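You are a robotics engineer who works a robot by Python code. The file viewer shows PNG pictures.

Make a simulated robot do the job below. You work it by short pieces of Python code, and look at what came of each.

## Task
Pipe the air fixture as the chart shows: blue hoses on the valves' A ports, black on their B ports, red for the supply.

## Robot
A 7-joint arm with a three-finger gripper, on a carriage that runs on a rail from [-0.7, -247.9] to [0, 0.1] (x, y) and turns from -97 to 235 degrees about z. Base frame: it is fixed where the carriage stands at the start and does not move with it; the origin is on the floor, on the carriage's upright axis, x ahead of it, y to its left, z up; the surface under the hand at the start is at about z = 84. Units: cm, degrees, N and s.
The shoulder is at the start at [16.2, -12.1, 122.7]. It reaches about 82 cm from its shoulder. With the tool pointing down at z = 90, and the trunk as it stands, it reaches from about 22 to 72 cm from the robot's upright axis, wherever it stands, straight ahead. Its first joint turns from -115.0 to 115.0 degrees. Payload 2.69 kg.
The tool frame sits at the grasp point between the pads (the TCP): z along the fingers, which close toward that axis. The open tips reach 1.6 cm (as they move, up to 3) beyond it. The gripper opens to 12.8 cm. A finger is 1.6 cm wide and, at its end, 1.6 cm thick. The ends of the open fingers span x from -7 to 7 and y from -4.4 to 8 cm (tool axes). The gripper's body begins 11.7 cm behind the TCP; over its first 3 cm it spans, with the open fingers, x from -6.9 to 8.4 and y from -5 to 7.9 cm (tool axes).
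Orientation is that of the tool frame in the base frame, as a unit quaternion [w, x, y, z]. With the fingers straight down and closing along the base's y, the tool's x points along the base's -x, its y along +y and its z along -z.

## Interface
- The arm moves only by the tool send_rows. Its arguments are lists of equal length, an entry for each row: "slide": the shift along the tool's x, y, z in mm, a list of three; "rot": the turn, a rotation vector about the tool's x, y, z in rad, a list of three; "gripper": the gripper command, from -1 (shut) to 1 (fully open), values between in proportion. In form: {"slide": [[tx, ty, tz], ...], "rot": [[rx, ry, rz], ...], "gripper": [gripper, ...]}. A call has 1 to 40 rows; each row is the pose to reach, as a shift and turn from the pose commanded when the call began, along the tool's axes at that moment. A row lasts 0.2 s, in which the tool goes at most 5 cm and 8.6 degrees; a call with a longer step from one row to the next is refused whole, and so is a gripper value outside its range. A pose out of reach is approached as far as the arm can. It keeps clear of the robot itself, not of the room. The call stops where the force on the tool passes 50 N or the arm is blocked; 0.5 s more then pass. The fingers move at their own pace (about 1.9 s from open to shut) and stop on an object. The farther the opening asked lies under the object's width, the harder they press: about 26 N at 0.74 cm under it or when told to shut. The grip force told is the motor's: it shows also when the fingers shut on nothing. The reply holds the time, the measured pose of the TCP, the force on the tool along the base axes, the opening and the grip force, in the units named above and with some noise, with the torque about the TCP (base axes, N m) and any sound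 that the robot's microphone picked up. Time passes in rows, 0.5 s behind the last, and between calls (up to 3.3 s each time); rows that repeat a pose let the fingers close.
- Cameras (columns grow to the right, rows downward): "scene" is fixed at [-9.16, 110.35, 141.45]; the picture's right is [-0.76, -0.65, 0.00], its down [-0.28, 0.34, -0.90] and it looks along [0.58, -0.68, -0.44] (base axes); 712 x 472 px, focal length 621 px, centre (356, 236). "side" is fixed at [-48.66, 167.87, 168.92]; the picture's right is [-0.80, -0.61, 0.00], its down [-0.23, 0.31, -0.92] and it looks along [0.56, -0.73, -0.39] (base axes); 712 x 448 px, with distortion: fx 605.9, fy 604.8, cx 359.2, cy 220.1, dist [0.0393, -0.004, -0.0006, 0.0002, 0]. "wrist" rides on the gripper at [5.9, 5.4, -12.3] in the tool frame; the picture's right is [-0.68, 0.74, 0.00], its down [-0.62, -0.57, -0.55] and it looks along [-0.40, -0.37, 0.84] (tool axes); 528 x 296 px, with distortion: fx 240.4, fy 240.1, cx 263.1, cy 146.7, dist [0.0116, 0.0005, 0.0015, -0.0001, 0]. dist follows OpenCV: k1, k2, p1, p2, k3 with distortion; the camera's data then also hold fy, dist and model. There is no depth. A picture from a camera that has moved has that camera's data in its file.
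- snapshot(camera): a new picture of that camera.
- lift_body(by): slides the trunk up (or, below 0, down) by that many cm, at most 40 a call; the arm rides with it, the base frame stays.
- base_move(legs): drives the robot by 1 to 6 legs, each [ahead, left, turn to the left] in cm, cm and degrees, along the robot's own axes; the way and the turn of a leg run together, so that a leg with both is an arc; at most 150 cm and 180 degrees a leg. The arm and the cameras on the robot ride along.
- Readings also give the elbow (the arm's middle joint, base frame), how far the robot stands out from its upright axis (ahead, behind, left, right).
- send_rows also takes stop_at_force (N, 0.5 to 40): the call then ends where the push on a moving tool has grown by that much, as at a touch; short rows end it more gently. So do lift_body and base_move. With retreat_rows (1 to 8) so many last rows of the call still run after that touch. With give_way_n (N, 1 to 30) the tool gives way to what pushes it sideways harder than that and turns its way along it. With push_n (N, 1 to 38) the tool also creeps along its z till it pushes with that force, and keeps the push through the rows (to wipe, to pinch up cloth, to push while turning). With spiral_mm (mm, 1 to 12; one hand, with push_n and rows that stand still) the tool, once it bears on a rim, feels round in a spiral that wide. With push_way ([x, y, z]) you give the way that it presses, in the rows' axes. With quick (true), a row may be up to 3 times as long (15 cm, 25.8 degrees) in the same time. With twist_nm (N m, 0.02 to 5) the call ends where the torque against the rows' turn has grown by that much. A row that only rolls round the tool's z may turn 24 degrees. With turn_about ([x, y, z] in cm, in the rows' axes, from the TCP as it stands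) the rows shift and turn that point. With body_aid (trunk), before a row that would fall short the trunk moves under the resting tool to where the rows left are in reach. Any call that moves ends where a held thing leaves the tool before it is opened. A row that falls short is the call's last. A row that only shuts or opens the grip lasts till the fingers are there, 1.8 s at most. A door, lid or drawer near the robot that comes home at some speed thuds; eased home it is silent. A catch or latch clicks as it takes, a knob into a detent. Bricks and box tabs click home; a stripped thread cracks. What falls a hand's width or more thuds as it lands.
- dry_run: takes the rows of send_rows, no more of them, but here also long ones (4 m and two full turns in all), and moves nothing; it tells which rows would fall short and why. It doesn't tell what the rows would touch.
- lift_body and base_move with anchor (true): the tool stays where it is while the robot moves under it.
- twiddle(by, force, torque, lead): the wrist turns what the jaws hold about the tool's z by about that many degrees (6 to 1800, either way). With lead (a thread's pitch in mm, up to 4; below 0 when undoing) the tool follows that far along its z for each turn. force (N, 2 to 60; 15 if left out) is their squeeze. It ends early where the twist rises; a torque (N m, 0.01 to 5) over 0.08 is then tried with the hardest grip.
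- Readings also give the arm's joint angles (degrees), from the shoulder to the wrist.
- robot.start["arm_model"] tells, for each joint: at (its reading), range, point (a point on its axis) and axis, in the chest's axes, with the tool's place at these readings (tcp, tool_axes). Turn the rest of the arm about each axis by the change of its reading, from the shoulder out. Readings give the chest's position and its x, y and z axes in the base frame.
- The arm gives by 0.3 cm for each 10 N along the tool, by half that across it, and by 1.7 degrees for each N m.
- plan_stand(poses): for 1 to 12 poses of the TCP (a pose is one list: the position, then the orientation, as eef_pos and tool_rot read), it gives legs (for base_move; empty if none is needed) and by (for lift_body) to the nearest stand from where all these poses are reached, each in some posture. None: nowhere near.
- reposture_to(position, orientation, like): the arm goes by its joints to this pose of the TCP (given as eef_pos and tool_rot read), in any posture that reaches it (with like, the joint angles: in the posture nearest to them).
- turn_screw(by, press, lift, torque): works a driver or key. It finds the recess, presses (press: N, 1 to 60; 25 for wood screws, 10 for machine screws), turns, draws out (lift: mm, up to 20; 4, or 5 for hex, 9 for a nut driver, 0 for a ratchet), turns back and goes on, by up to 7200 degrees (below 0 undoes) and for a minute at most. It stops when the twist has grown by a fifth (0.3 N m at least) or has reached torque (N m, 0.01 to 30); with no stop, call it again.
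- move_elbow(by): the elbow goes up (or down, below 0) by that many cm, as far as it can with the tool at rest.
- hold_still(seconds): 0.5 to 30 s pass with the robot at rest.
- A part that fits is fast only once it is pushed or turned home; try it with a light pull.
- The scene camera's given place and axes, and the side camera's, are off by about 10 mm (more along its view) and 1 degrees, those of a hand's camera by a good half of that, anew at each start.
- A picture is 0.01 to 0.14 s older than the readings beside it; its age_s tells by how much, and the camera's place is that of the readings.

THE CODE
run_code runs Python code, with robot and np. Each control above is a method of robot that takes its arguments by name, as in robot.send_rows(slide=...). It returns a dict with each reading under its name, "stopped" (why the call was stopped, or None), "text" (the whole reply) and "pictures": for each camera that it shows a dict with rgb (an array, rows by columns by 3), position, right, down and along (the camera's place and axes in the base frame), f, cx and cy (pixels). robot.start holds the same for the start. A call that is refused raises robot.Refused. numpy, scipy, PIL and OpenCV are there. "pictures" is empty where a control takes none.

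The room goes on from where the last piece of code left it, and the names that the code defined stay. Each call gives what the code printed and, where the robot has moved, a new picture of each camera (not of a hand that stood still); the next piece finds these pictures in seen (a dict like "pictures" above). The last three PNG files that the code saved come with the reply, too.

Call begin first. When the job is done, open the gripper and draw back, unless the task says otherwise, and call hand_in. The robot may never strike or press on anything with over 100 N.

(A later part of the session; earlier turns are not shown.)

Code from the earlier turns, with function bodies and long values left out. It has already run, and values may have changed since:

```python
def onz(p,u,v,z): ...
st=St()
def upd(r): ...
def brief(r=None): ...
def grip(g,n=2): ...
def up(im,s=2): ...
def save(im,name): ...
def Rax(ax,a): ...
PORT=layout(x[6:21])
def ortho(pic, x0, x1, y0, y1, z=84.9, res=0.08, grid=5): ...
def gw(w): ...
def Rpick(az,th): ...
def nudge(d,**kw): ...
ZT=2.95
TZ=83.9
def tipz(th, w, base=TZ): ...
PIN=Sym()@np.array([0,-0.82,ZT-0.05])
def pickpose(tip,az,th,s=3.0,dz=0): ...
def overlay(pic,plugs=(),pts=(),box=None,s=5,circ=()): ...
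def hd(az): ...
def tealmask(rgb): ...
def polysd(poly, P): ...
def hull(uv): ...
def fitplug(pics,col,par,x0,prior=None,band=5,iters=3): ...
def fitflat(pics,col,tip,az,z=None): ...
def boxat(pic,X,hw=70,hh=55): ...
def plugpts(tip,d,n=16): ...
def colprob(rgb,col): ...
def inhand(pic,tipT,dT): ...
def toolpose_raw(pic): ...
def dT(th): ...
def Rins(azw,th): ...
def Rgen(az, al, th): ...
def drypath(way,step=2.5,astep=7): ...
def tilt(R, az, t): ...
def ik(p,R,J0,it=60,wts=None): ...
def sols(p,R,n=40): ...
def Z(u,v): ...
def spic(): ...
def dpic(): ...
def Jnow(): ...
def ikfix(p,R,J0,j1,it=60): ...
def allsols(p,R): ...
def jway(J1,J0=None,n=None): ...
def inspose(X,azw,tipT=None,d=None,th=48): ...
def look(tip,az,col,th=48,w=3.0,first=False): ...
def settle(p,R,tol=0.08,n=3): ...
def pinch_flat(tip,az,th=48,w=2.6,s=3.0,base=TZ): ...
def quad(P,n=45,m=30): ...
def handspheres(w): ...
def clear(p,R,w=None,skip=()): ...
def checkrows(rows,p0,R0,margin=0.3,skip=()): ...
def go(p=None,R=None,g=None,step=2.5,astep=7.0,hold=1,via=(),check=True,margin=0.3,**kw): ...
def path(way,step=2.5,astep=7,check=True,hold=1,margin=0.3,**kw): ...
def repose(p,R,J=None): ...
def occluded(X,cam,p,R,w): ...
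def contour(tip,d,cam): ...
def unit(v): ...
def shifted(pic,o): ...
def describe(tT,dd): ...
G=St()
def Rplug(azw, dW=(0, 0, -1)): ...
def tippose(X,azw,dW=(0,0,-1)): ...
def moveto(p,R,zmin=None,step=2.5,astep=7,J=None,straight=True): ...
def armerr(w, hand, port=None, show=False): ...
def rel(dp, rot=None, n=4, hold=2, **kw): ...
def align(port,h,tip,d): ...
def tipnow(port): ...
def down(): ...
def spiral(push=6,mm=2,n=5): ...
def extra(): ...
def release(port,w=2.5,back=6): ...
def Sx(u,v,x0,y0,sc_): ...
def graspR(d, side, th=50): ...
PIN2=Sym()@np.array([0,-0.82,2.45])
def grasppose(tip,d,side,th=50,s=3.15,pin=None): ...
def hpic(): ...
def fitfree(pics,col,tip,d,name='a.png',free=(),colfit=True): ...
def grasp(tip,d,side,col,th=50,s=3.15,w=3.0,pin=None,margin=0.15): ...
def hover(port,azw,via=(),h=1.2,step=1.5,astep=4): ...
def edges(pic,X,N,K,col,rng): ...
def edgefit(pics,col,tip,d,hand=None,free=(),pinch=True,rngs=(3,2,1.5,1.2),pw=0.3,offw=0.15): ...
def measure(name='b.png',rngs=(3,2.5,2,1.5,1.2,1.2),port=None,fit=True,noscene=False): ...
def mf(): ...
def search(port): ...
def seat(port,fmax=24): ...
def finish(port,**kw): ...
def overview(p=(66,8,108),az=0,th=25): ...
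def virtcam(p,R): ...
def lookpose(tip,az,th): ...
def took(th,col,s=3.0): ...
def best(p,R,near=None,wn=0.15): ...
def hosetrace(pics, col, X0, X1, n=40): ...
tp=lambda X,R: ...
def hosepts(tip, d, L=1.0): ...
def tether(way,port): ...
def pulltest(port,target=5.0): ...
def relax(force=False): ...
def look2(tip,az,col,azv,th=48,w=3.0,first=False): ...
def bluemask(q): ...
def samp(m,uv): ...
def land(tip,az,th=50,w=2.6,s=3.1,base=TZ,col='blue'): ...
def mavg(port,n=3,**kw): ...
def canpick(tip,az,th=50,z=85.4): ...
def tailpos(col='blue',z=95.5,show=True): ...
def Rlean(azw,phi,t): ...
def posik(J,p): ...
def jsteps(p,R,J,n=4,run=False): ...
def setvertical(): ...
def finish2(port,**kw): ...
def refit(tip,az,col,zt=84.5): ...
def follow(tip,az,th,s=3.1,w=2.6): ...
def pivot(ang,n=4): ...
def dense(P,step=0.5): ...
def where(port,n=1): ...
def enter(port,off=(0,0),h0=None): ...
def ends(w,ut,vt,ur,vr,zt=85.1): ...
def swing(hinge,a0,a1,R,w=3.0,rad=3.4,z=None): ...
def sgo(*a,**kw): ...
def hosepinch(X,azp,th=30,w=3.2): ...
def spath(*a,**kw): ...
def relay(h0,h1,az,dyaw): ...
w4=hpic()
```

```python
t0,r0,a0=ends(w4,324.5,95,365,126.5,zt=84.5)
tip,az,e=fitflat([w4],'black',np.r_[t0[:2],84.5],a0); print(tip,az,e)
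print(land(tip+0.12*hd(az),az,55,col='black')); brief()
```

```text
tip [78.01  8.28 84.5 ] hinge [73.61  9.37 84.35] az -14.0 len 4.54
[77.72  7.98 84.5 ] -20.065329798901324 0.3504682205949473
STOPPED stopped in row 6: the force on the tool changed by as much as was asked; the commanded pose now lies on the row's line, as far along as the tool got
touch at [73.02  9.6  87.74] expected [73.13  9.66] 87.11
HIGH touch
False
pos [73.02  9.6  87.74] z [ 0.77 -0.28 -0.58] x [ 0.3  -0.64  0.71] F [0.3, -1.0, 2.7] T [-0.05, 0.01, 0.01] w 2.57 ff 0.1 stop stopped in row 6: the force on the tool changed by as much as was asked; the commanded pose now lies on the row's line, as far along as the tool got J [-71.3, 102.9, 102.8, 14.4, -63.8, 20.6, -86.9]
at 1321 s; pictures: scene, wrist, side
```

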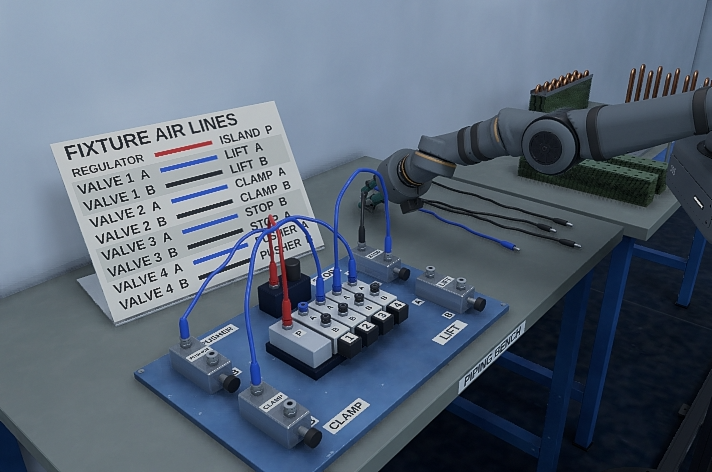

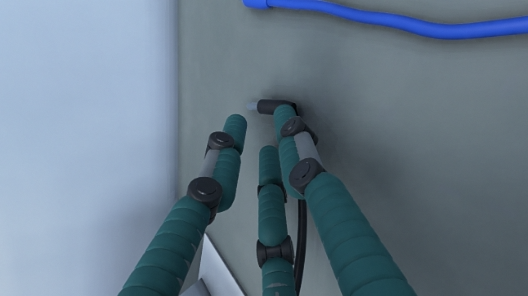

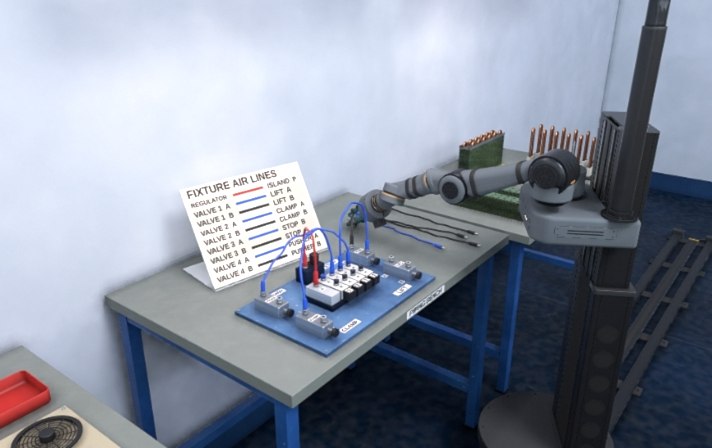

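```python
go(st.p+[0,-1,6],step=1,check=False); upd(robot.lift_body(by=4))
pt=np.array([75,9,98.]); Rt=Rpick(8,55); J=best(pt,Rt,wn=0.0); print(J)
jsteps(pt,Rt,J,3,run=True)
go([76.5,11,92.5],Rt,g=gw(3),step=1.5,hold=2); w4=hpic(); s=spic(); brief(); save(up(w4['rgb'][0:180,220:460],5),'a.png')
```

```text
[   0.     39.16   59.46  110.7    -5.12  -53.21 -131.99]
[ -54.   94.   71.   64.  -41.   -4. -106.] [73.69  8.72 97.69] z [ 0.73 -0.08 -0.68] (10.53, 'table')
[ -26.   69.   61.   92.  -23.  -28. -119.] [74.34  8.86 97.85] z [ 0.75  0.05 -0.66] (10.64, 'table')
[   0.   39.   59.  111.   -5.  -53. -132.] [75.  9. 98.] z [ 0.81  0.11 -0.57] (11.07, 'table')
pos [76.61 11.03 92.55] z [ 0.81  0.11 -0.57] x [ 0.56 -0.43  0.71] F [0.2, -0.1, 0.2] T [0.0, 0.03, 0.03] w 2.99 ff 0.0 stop None J [-38.2, 81.5, 85.5, 63.1, -31.5, -31.6, -117.9]
at 1331 s; pictures: scene, wrist, side, a.png
```

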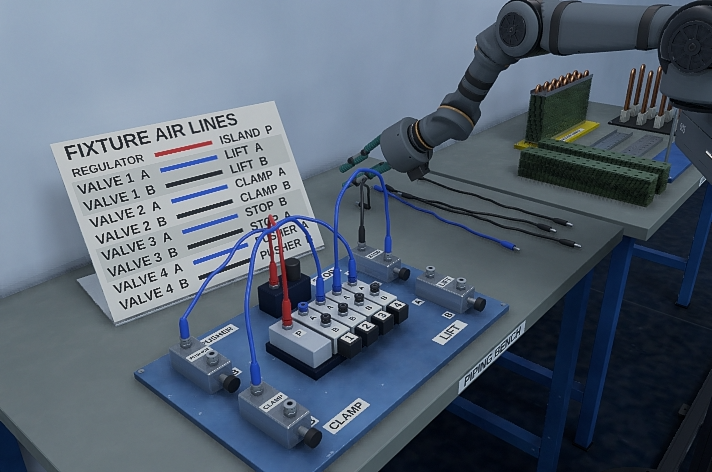

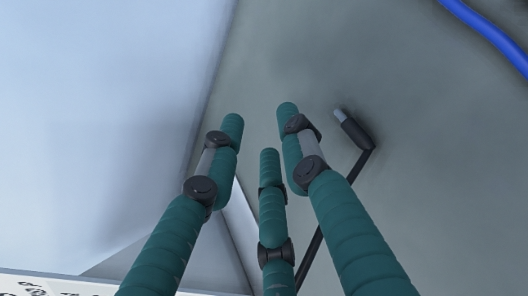

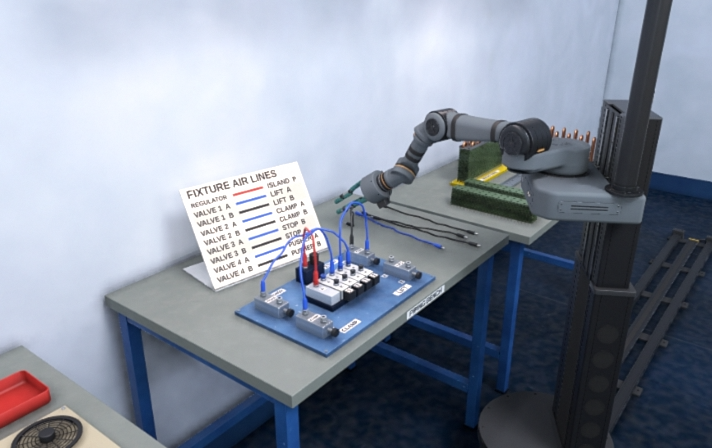

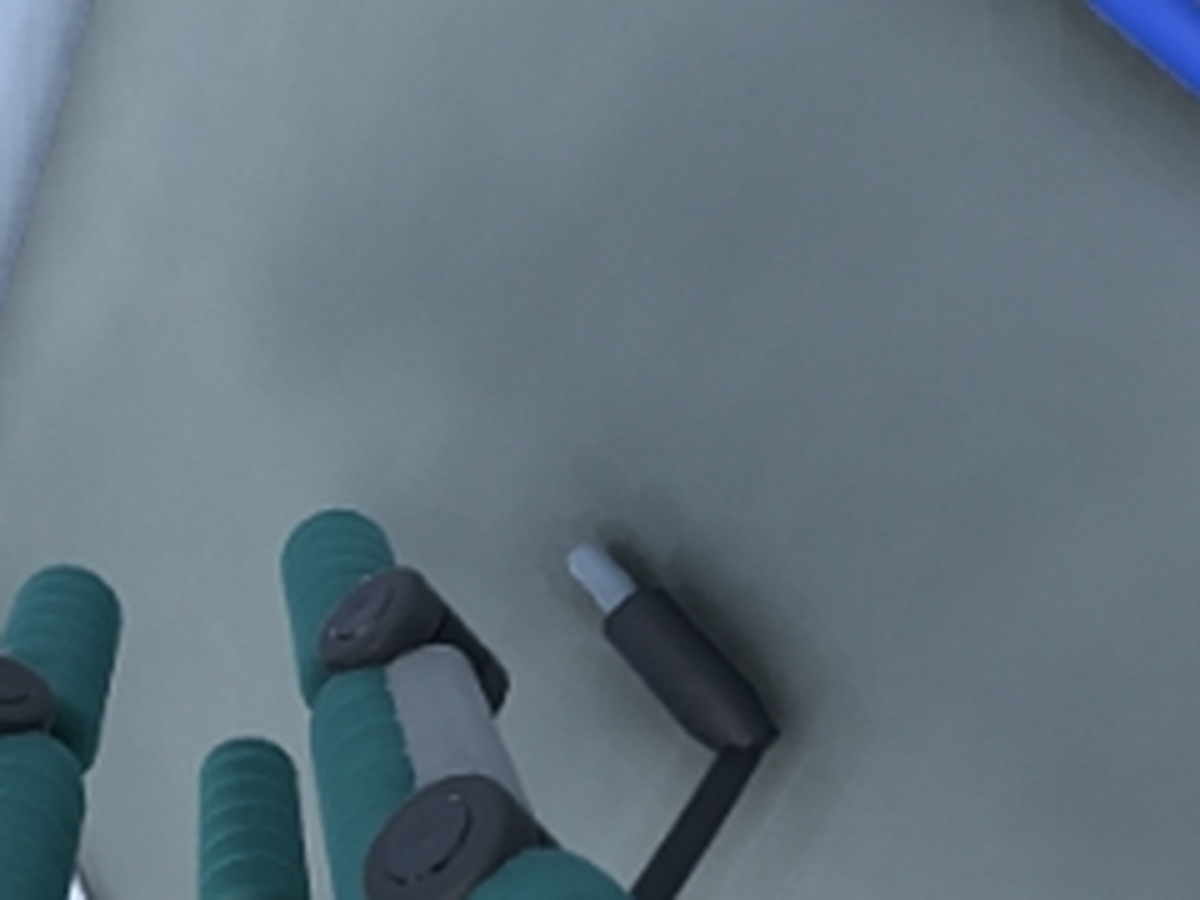

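```python
t0,r0,a0=ends(w4,334.5,109.5,371,148,zt=84.5)
tip,az,e=fitflat([w4],'black',np.r_[t0[:2],84.5],a0); print(tip,az,e)
print(land(tip+0.05*hd(az),az,42,s=3.15,col='black')); brief()
```

```text
tip [78.46  8.94 84.5 ] hinge [74.08  9.26 84.35] az -4.1 len 4.4
[78.29  8.41 84.5 ] -11.17165435155081 0.40324644837869267
STOPPED stopped in row 9: the force on the tool changed by as much as was asked; the commanded pose now lies on the row's line, as far along as the tool got
touch at [74.01  9.28 87.49] expected [73.94  9.27] 87.33
True
pos [74.    9.28 87.49] z [ 0.66 -0.13 -0.74] x [ 0.53 -0.61  0.58] F [-0.5, 0.7, 4.3] T [0.06, 0.02, -0.01] w 2.56 ff 0.0 stop None J [-50.5, 87.4, 99.3, 29.0, -22.1, 11.6, -130.4]
at 1337 s; pictures: scene, wrist, side, a.png
```

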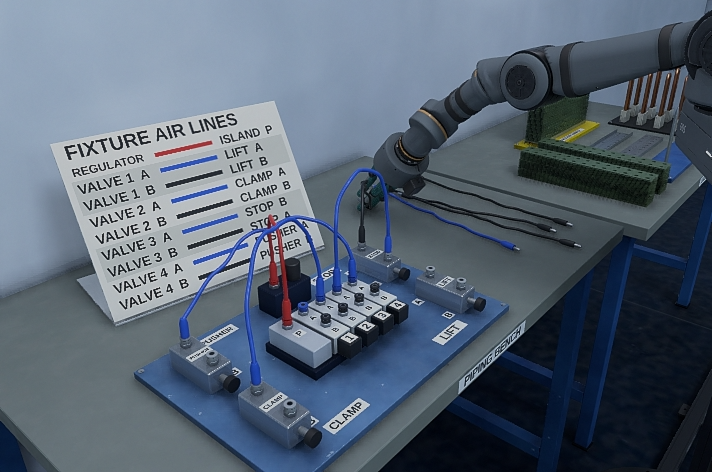

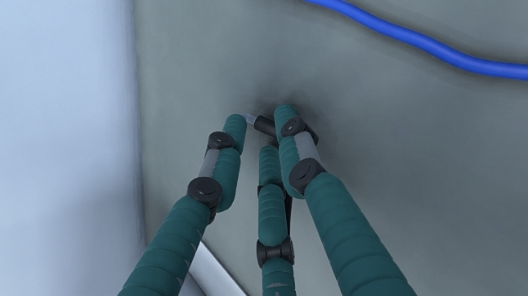

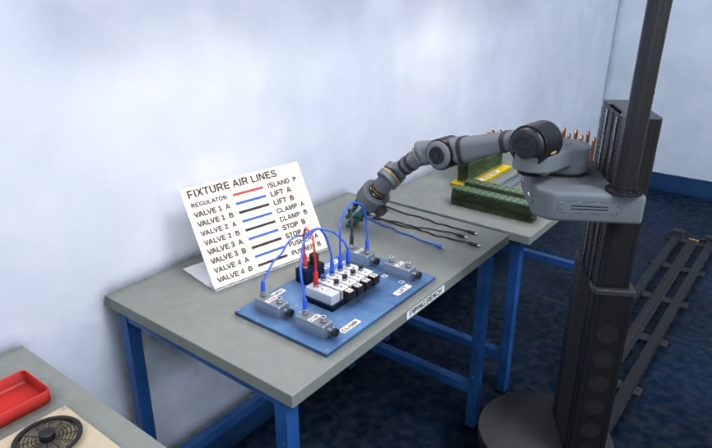

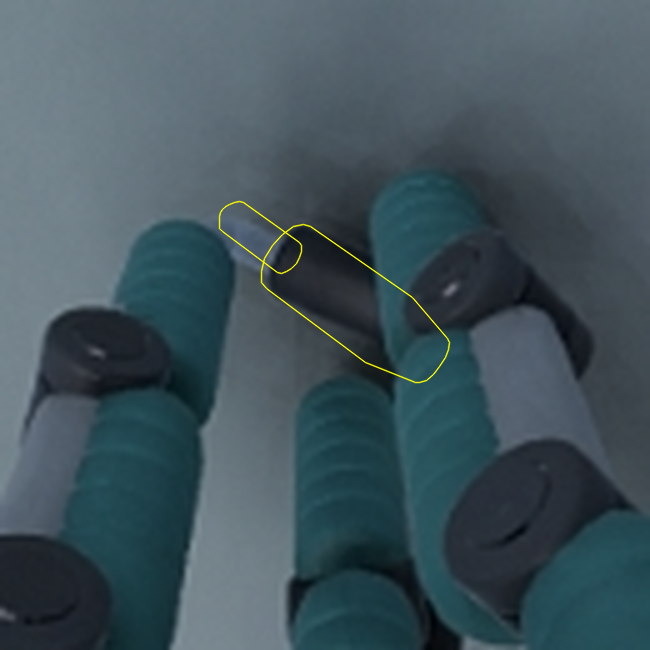

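```python
tip2,az2=refit(tip+0.35*hd(az+90),az+7,'black')
def follow(tip,az,th,s=3.1,w=2.6):
    p,R=pickpose(tip,az,th,s); z=tipz(th,w)
    sgo(np.r_[st.p[:2],z+0.6],step=0.3,check=False,hold=0)
    sgo(np.r_[p[:2],z+0.55],R,step=0.2,astep=2,check=False,hold=2,stop_at_force=4); settle(np.r_[p[:2],z+0.55],R)
    go(np.r_[p[:2],z-0.5],R,step=0.15,hold=0,stop_at_force=3,check=False); print('down at',st.p[2]-z); nudge([0,0,-0.15])
follow(tip2,az2,43,s=3.15); tip3,az3=refit(tip2,az2,'black')
```

```text
refit [78.28  9.07 84.5 ] 1.3 len 2.86
STOPPED stopped in row 7: the force on the tool changed by as much as was asked; the commanded pose now lies on the row's line, as far along as the tool got
down at 0.06080961410781072
refit [77.88  8.56 84.5 ] -4.7 len 3.09
at 1345 s; pictures: scene, wrist, side, a.png
```

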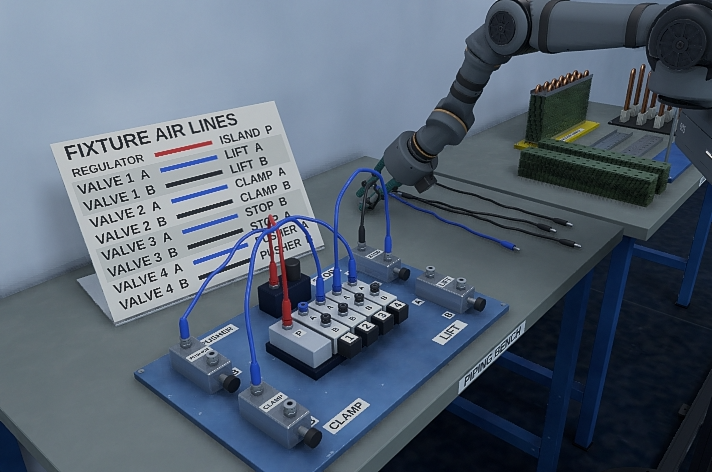

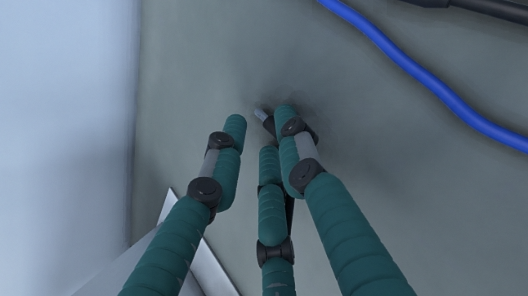

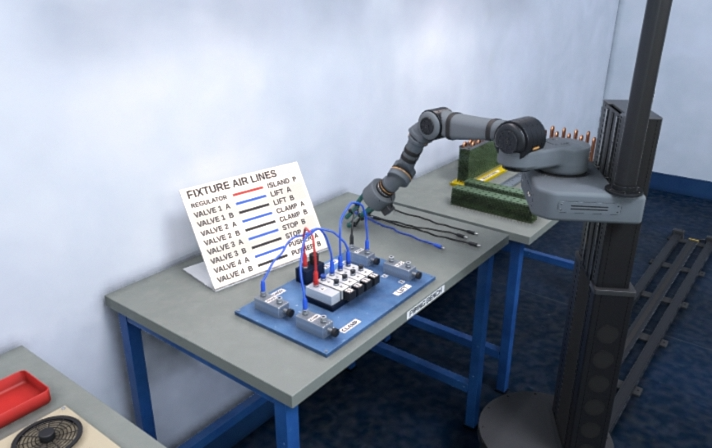

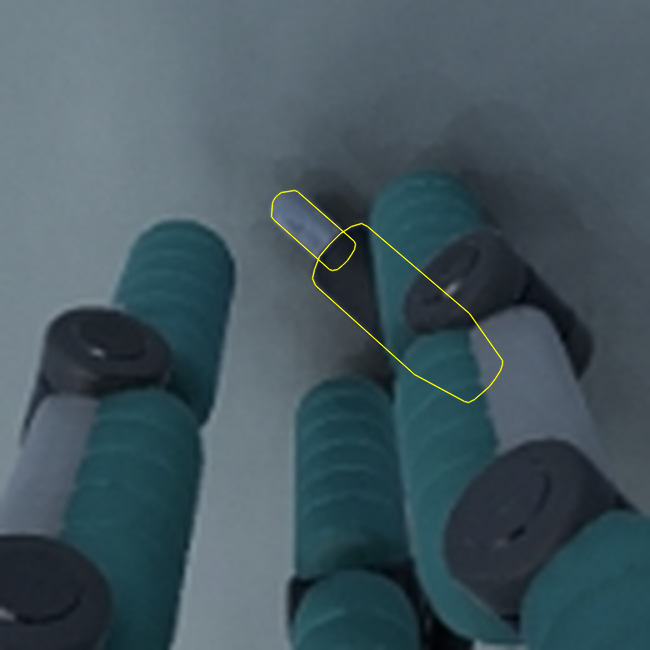

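```python
follow(tip3,az3+1,43,s=3.15); tip4,az4=refit(tip3,az3,'black')
if np.linalg.norm(tip4-tip3)<0.3 and abs(az4-az3-1)<6:
    grip(-1,3); brief(); took(43,'black',3.15)
    go(st.p+[-1,0,6],step=1,hold=3,check=False); tip,d=measure()
```

```text
STOPPED stopped in row 5: the force on the tool changed by as much as was asked; the commanded pose now lies on the row's line, as far along as the tool got
down at 0.10080961410781697
refit [77.35  8.42 84.5 ] -0.8 len 2.73
pos [73.2   8.77 87.26] z [ 0.68 -0.05 -0.73] x [ 0.6  -0.54  0.59] F [0.1, 1.0, -0.6] T [0.02, 0.0, 0.01] w 1.61 ff 25.9 stop None J [-38.8, 78.9, 87.3, 61.0, -15.5, -13.4, -132.4]
th 38.7 yaw -7.8 tip(sym) [-0.43  1.64  4.63]  s 3.18  cross z 2.66 x 0.01 | scene off [1.53 0.13] | arm err [0. 0. 0.] [] | d [ 0.98 -0.2   0.07] | tip [76.48  8.1  90.88]
at 1354 s; pictures: scene, wrist, side, a.png, b.png
```

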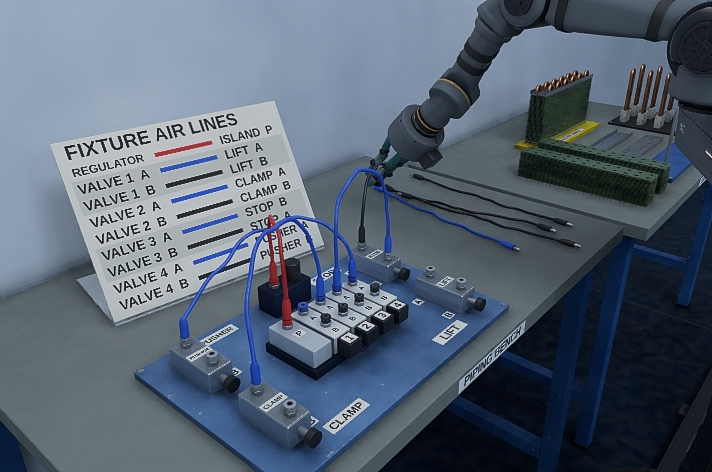

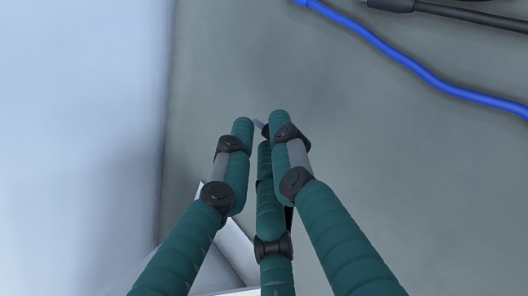

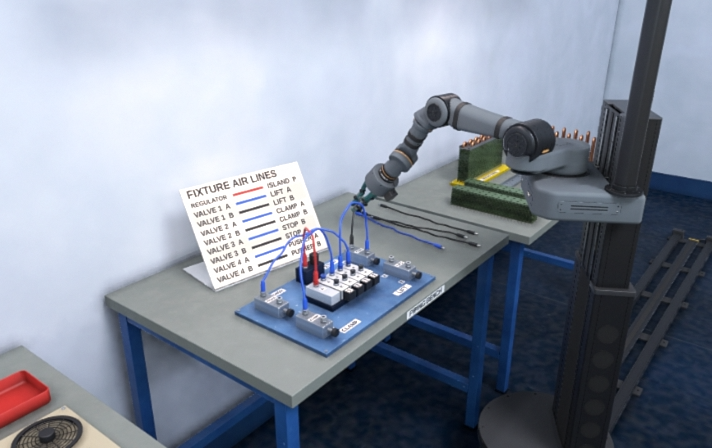

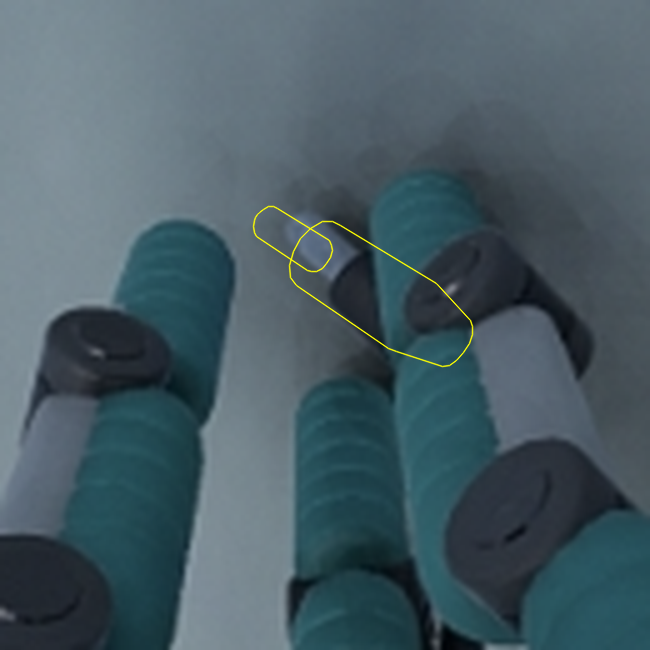

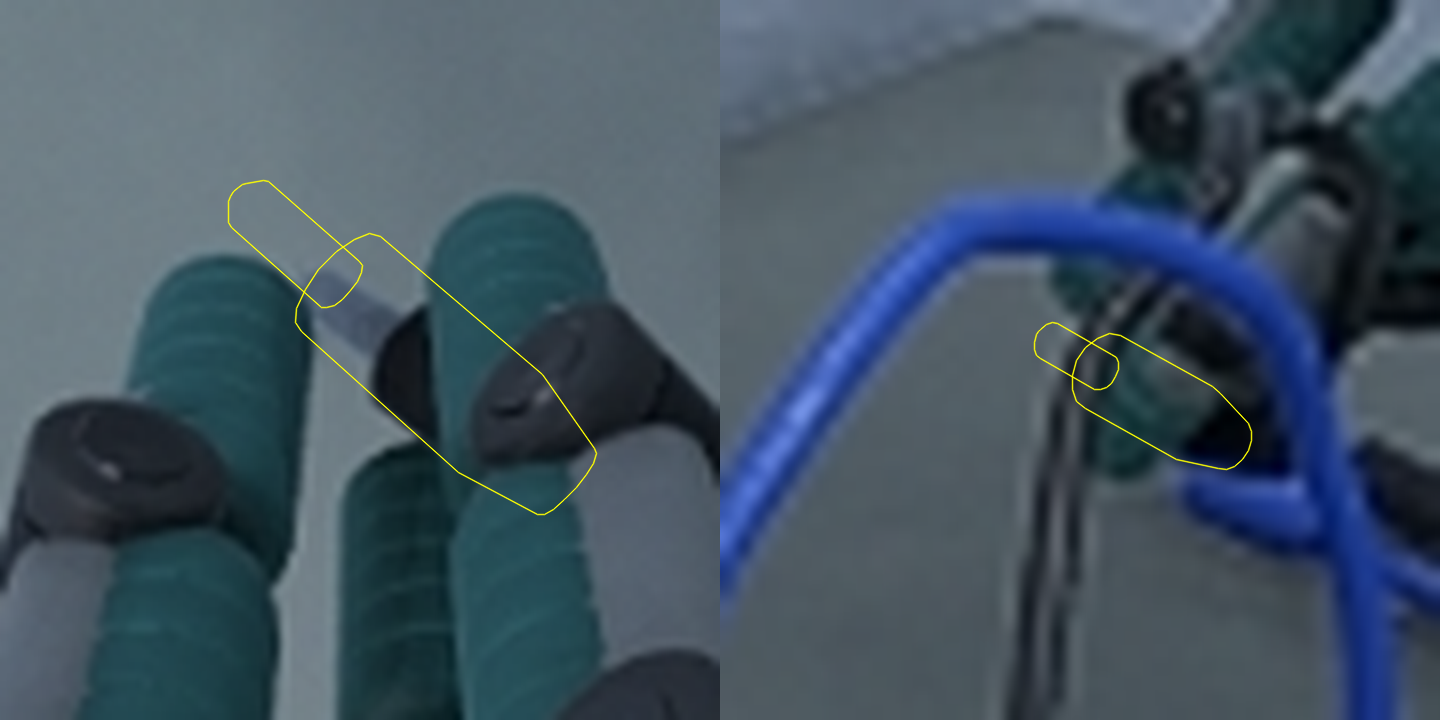

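```python
tipn=np.array([77.2,5.9,84.5]); azn=-50
p,R=pickpose(tipn,azn,43,1.9); z=tipz(43,1.6); print(canpick(tipn[:2],azn,43,84.5))
sgo(np.r_[p[:2],z+4],R,step=1,astep=4); sgo(np.r_[p[:2],z+0.8],R,step=0.6,stop_at_force=4)
go(np.r_[p[:2],z-0.3],R,step=0.15,hold=0,stop_at_force=3,check=False); print(st.p[2]-z)
go(np.r_[p[:2],tipz(43,2.6)+0.1],R,g=gw(2.6),step=0.2,hold=3,check=False); brief()
w=hpic(); G.d=dT(43);G.tip=PIN+3.15*G.d; save(overlay(w,[inhand(w,G.tip,G.d)],box=(200,70,330,200),s=6),'a.png')
```

```text
(4, array([-15.,  33.,  94.,  42., -78.,  48., -49.]), [(6.62, 'chart'), (10.73, 'cylS')])
STOPPED stopped in row 7: the force on the tool changed by as much as was asked; the commanded pose now lies on the row's line, as far along as the tool got
0.07130920412343755
pos [75.08  8.37 87.36] z [ 0.44 -0.52 -0.73] x [ 0.03 -0.81  0.59] F [0.1, 0.1, 2.5] T [-0.02, 0.04, -0.04] w 2.58 ff 0.1 stop None J [-21.2, 42.6, 105.2, 17.2, -67.9, 54.0, -70.9]
at 1362 s; pictures: scene, wrist, side, a.png
```

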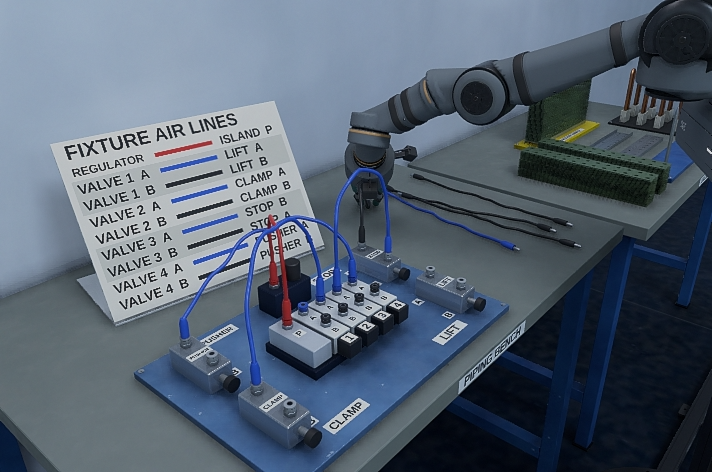

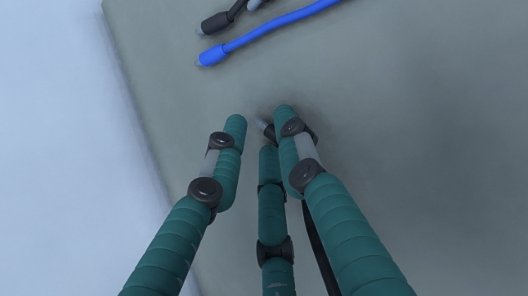

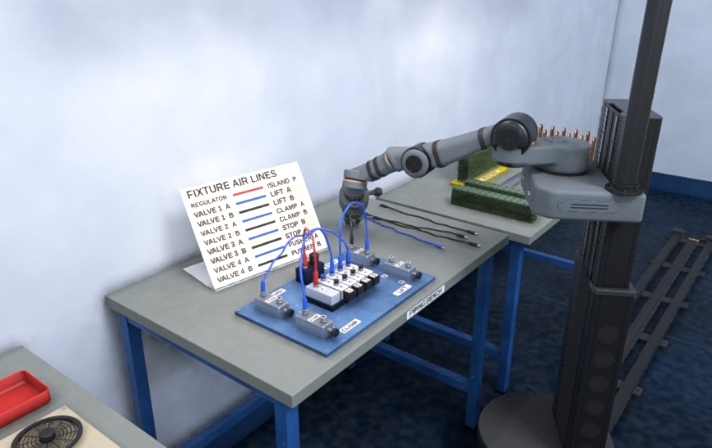

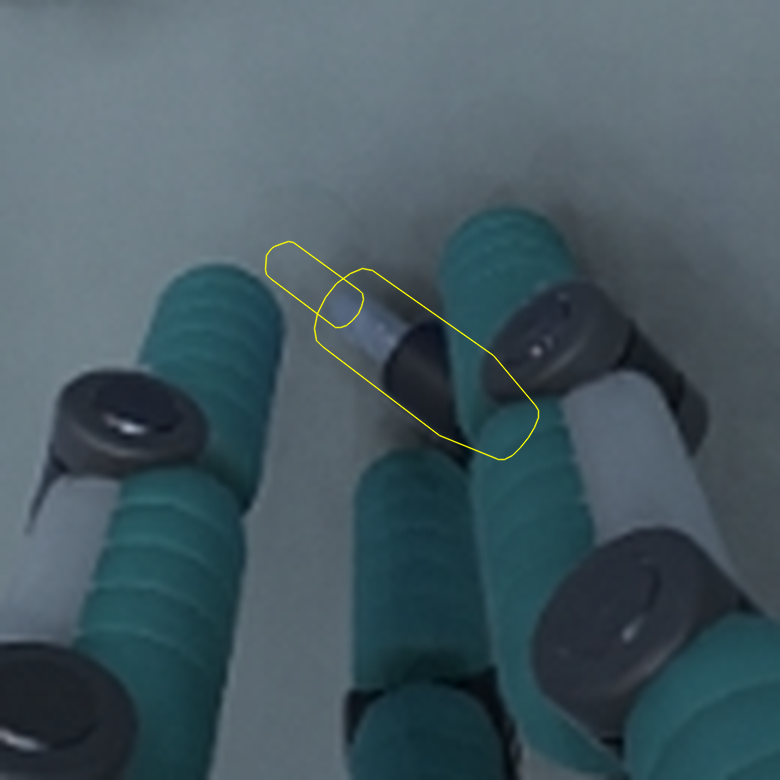

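```python
def zoompx(u,v,box=(200,70),s=6): return box[0]+(u+0.5)/s-0.5,box[1]+(v+0.5)/s-0.5
tq=onz(w,*zoompx(333,292),84.5); print(tq)
follow(tq,-50,44,s=3.15); brief()
w=hpic(); G.d=dT(44);G.tip=PIN+3.15*G.d; save(overlay(w,[inhand(w,G.tip,G.d)],box=(200,70,330,200),s=6),'a.png')
```

```text
[77.48  5.78 84.5 ]
STOPPED stopped in row 7: the force on the tool changed by as much as was asked; the commanded pose now lies on the row's line, as far along as the tool got
down at 0.002829603651832713
pos [74.5   9.28 87.31] z [ 0.45 -0.54 -0.71] x [ 0.01 -0.8   0.61] F [-2.3, 0.1, 4.9] T [-0.08, 0.08, 0.03] w 2.58 ff 0.1 stop None J [-21.0, 40.4, 105.8, 17.7, -71.0, 55.5, -67.1]
at 1367 s; pictures: scene, wrist, side, a.png
```

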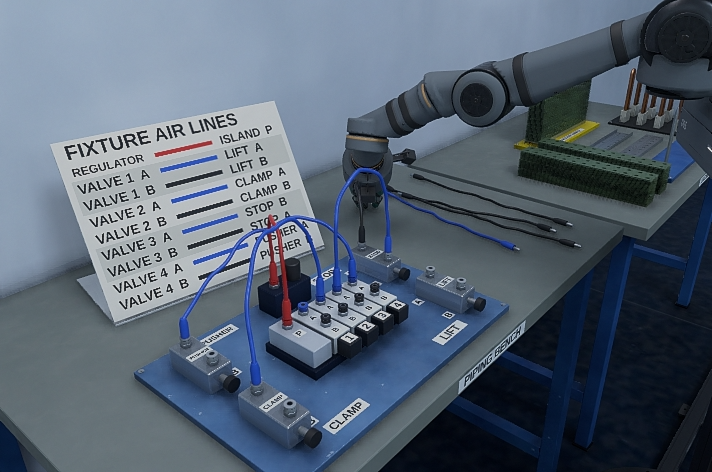

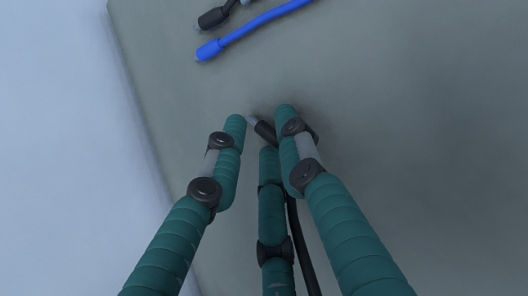

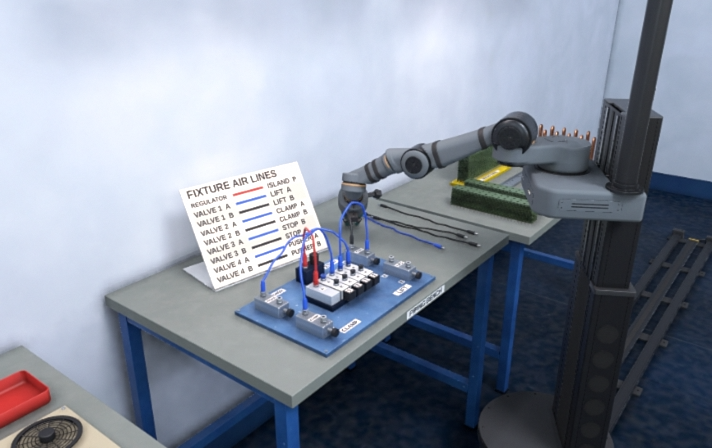

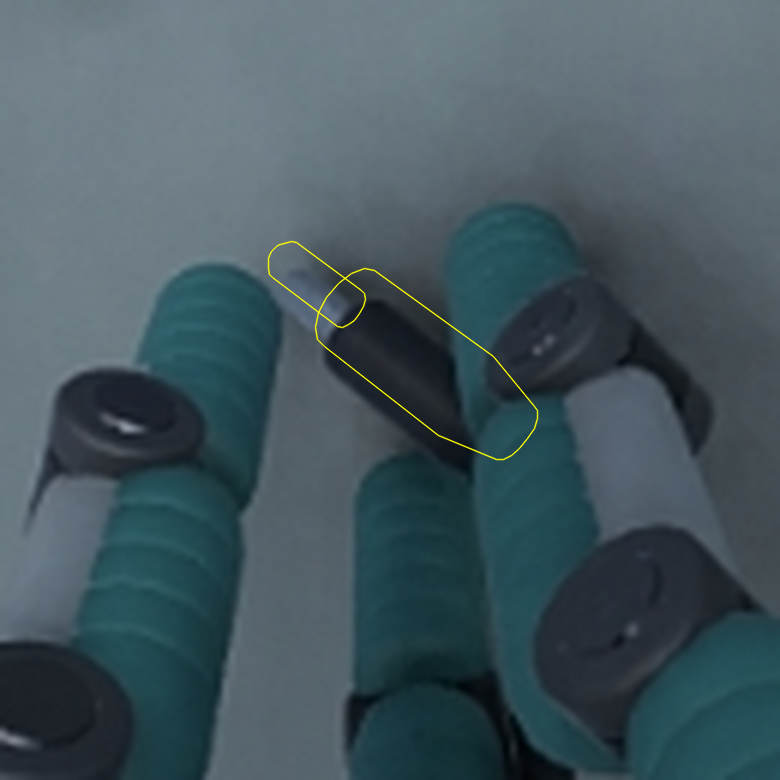

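```python
tq2=onz(w,*zoompx(283,272),84.5); print(tq2, st.p+st.R@G.tip)
dlt=(tq2-(G.p*0+toolpose_raw(w)[0]+toolpose_raw(w)[1]@G.tip)); dlt[2]=0; print(dlt)
rel([0,0,0.35],n=1,hold=1); rel(dlt,n=2,hold=2); rel([0,0,-0.35],n=2,hold=1,stop_at_force=5)
grip(-1,3); brief(); took(44,'black',3.15)
go(st.p+[-1,1,6],step=1,hold=3,check=False); tip,d=measure('a.png',noscene=True)
```

```text
[77.77  6.07 84.5 ] [77.45  5.76 84.68]
[0.22 0.21 0.  ]
pos [74.71  9.48 87.09] z [ 0.45 -0.54 -0.72] x [ 0.01 -0.8   0.6 ] F [-0.1, -0.6, -0.4] T [0.04, 0.03, 0.02] w 1.61 ff 25.8 stop None J [-19.5, 38.5, 105.8, 17.9, -70.6, 55.7, -66.9]
th 44.3 yaw -2.0 tip(sym) [-0.11  1.46  5.02]  s 3.19  cross z 2.79 x 0.00 | scene off [0. 0.] | arm err [0. 0. 0.] [] | d [ 0.61 -0.79 -0.01] | tip [76.72  7.03 90.68]
at 1373 s; pictures: scene, wrist, side, b.png, a.png
```

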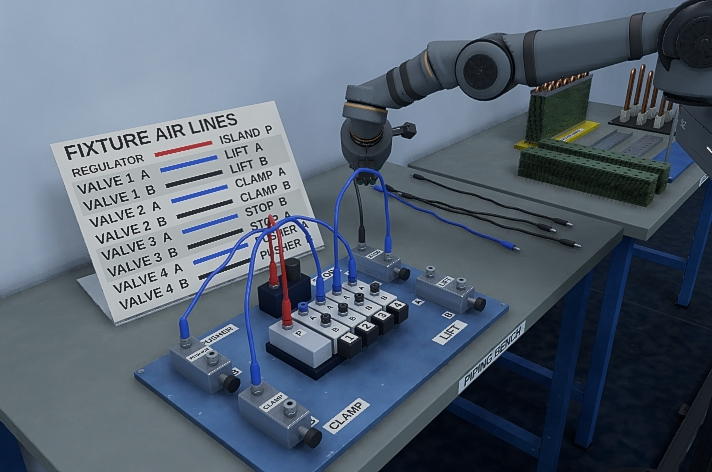

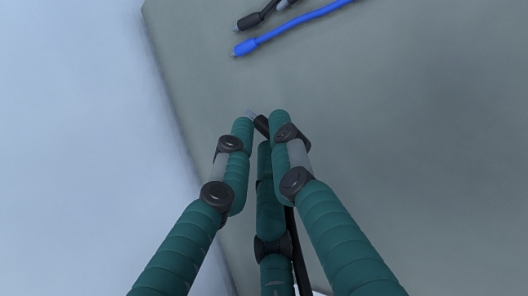

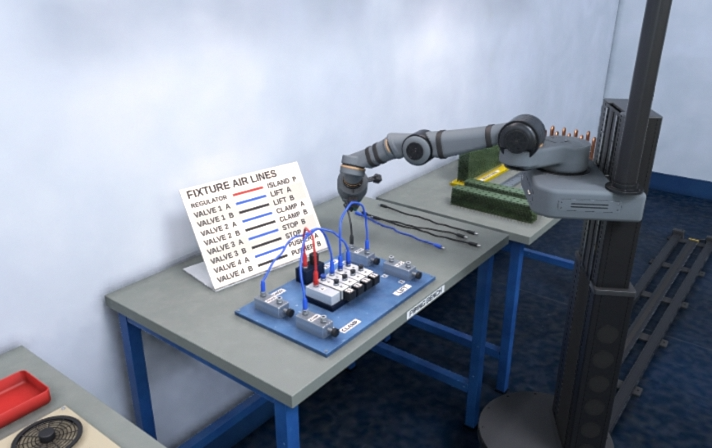

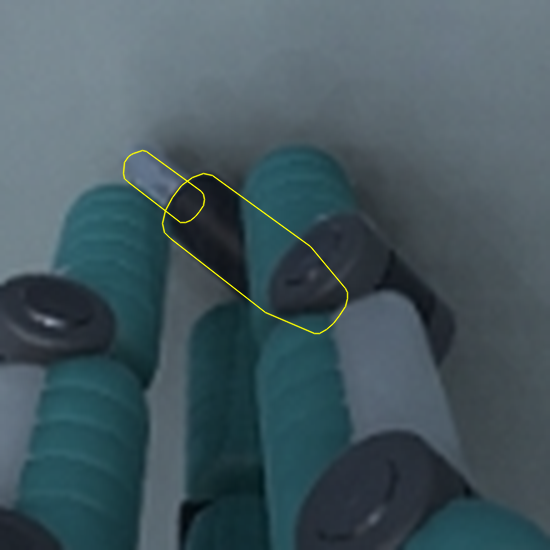

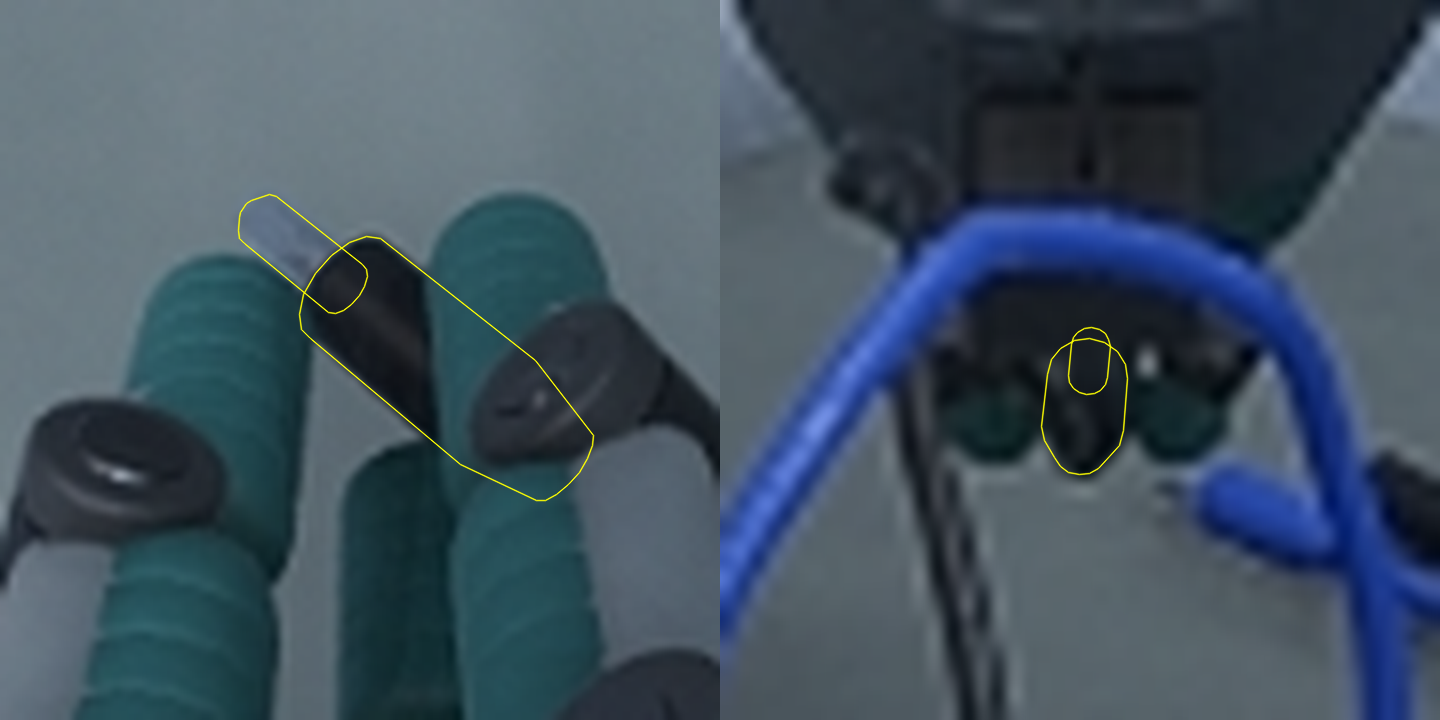

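```python
way=[(np.array([70,12,102.]),Rpick(-50,35)),(np.array([62,17,114.]),Rpick(-70,15)),(np.array([53,25,119.]),Rpick(-110,0))]
print(tether(way,'SA'),drypath(way,2,5)); spath(way,step=1.5,astep=4,hold=1); upd(robot.lift_body(by=4,anchor=True)); brief()
way=[(np.array([46,35,118.]),Rpick(-150,-12)),(np.array([42,45,110.]),Rpick(-172,-30))]
print(tether(way,'SA'),drypath(way,2,5)); spath(way,step=1.5,astep=4,hold=2); brief()
```

```text
24.58351206849786 every row is in reach
pos [ 53.09  24.88 118.79] z [ 0.  0. -1.] x [-0.76 -0.65 -0.  ] F [-0.8, -0.6, -0.3] T [-0.01, -0.02, 0.0] w 1.61 ff 26.0 stop None J [-60.8, 84.0, 52.9, 45.7, -29.5, 97.7, -62.7]
25.23266205961153 every row is in reach
pos [ 41.95  45.12 110.11] z [ 0.5   0.07 -0.86] x [-0.81  0.39 -0.44] F [-0.3, 0.0, 0.5] T [0.0, 0.0, -0.03] w 1.61 ff 25.8 stop None J [-109.3, 98.9, 56.1, 72.6, -42.5, 34.5, 80.5]
at 1385 s; pictures: scene, wrist, side
```

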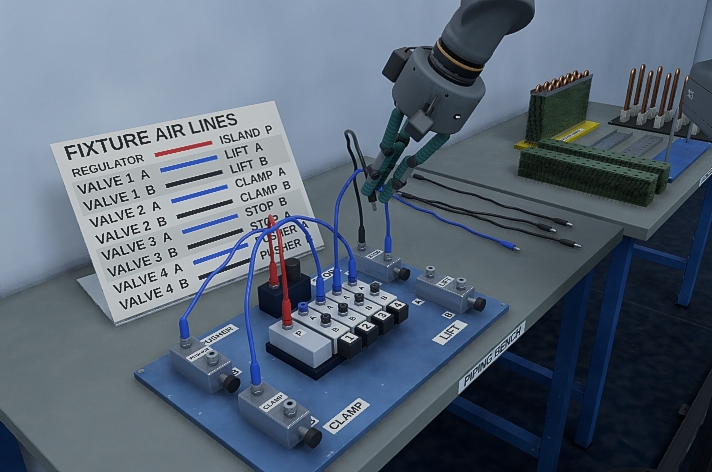

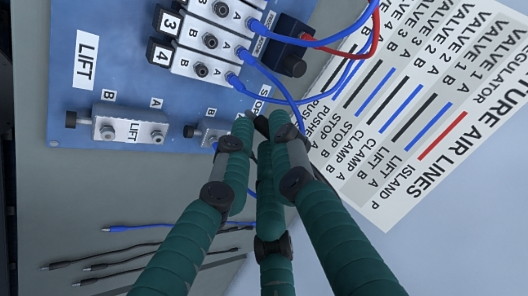

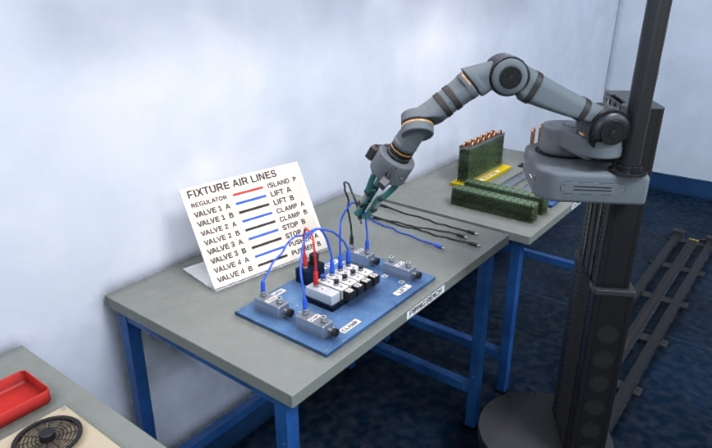

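```python
pt,Rt=tippose(PORT['B3']+[-1,-1,13],192); S=[J for J in allsols(pt,Rt) if J[5]<0 and -61<J[0]<-40]; print(np.round(S))
seq=jsteps(pt,Rt,S[0],3)
print(drypath([tippose(PORT['B3']+[0,0,h],192) for h in (8,1,-2)],1))
```

```text
[[-60.  36.  44. 130.  59. -48.  34.]
 [-45.  14.  43. 135.  65. -52.  39.]]
[-92.  89.  45.  99.  -9.   7.  65.] [ 41.72  45.31 109.68] z [ 0.43  0.27 -0.86] (13.54, 'A4')
[-75.  68.  40. 120.  25. -21.  50.] [ 41.49  45.5  109.25] z [ 0.53  0.28 -0.8 ] (13.35, 'A4')
[-60.  36.  44. 130.  59. -48.  34.] [ 41.25  45.68 108.82] z [ 0.7   0.15 -0.7 ] (12.86, 'A3')
every row is in reach
at 1388 s; pictures: scene, wrist, side
```

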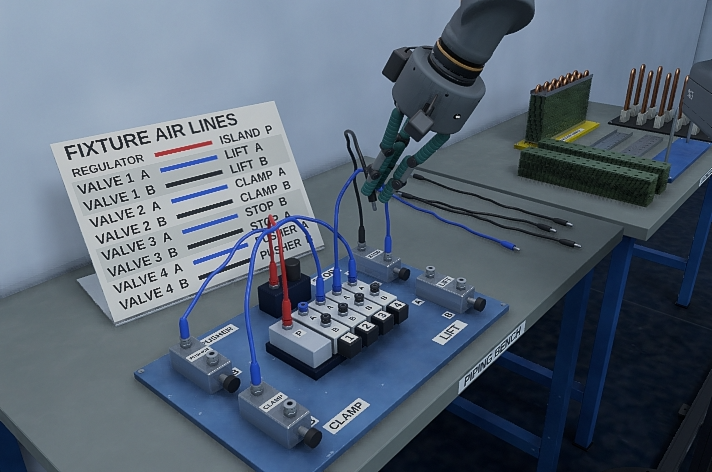

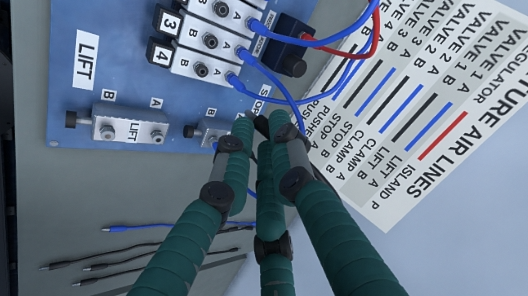

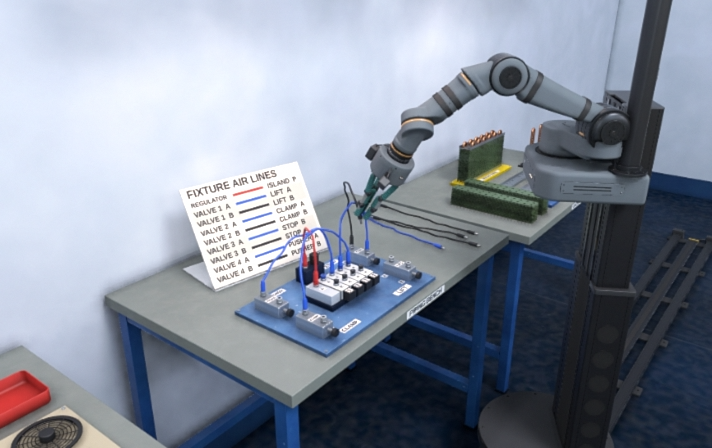

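```python
jsteps(pt,Rt,S[0],3,run=True)
tip,d=hover('B3',192,via=[(PORT['B3']+[0,0,6],192)])
```

```text
[-92.  89.  45.  99.  -9.   7.  65.] [ 41.72  45.31 109.68] z [ 0.43  0.27 -0.86] (13.54, 'A4')
[-75.  68.  40. 120.  25. -21.  50.] [ 41.49  45.5  109.25] z [ 0.53  0.28 -0.8 ] (13.35, 'A4')
Traceback (most recent call last):
  File "code196", line 1, in <module>
    jsteps(pt,Rt,S[0],3,run=True)
    ~~~~~~^^^^^^^^^^^^^^^^^^^^^^^
  File "code148", line 18, in jsteps
    if run: repose(pk,Rk,Jk)
            ~~~~~~^^^^^^^^^^
  File "code36", line 57, in repose
    r=upd(robot.reposture_to(position=list(map(float,p)),orientation=list(map(float,R2q(R))),like=list(map(float,J))))
          ~~~~~~~~~~~~~~~~~~^^^^^^^^^^^^^^^^^^^^^^^^^^^^^^^^^^^^^^^^^^^^^^^^^^^^^^^^^^^^^^^^^^^^^^^^^^^^^^^^^^^^^^^^^
Refused: it found no way there; nothing moved
at 1389 s; pictures: scene, wrist, side
```

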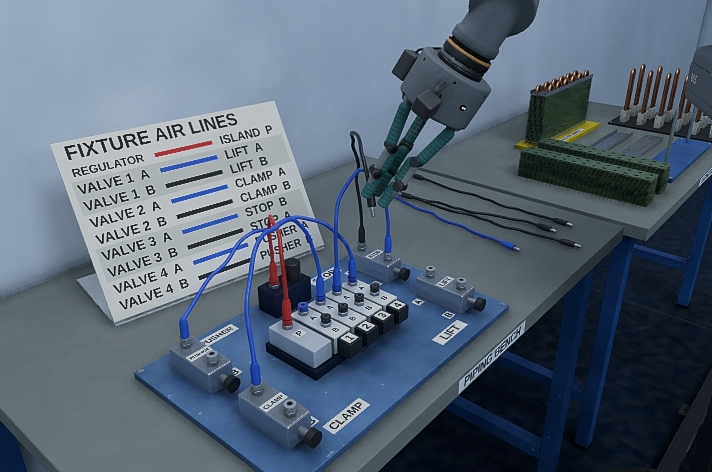

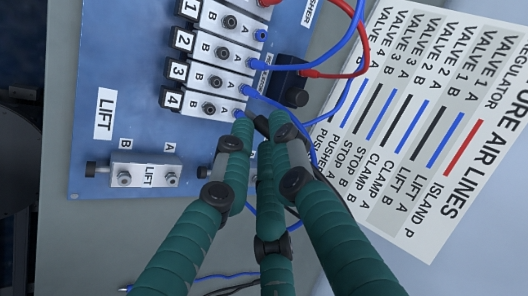

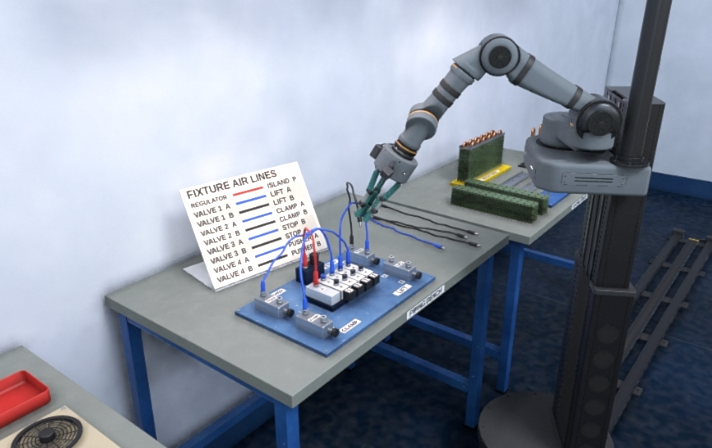

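```python
brief(); t=drypath([tippose(PORT['B3']+[0,0,h],195) for h in (8,1,-2)],1); print(t)
if 'every row' in t: tip,d=hover('B3',195,via=[(PORT['B3']+[0,0,7],195)])
```

```text
pos [ 41.65  45.36 109.76] z [ 0.43  0.26 -0.87] x [-0.83  0.49 -0.26] F [-0.1, -0.2, 0.7] T [-0.01, 0.02, 0.02] w 1.61 ff 25.3 stop None J [-99.6, 96.5, 51.8, 90.8, -9.1, 8.6, 64.7]
would fall short: row 11, 12, 13, 14, 15, 16, 17 (row 11: the arm would meet the robot's body; short by 0.4 cm and 0.0 degrees; another posture of the arm reaches the last pose; with body_aid the robot looks for a place from which the rows are in reach)
at 1389 s; pictures: scene, wrist, side
```

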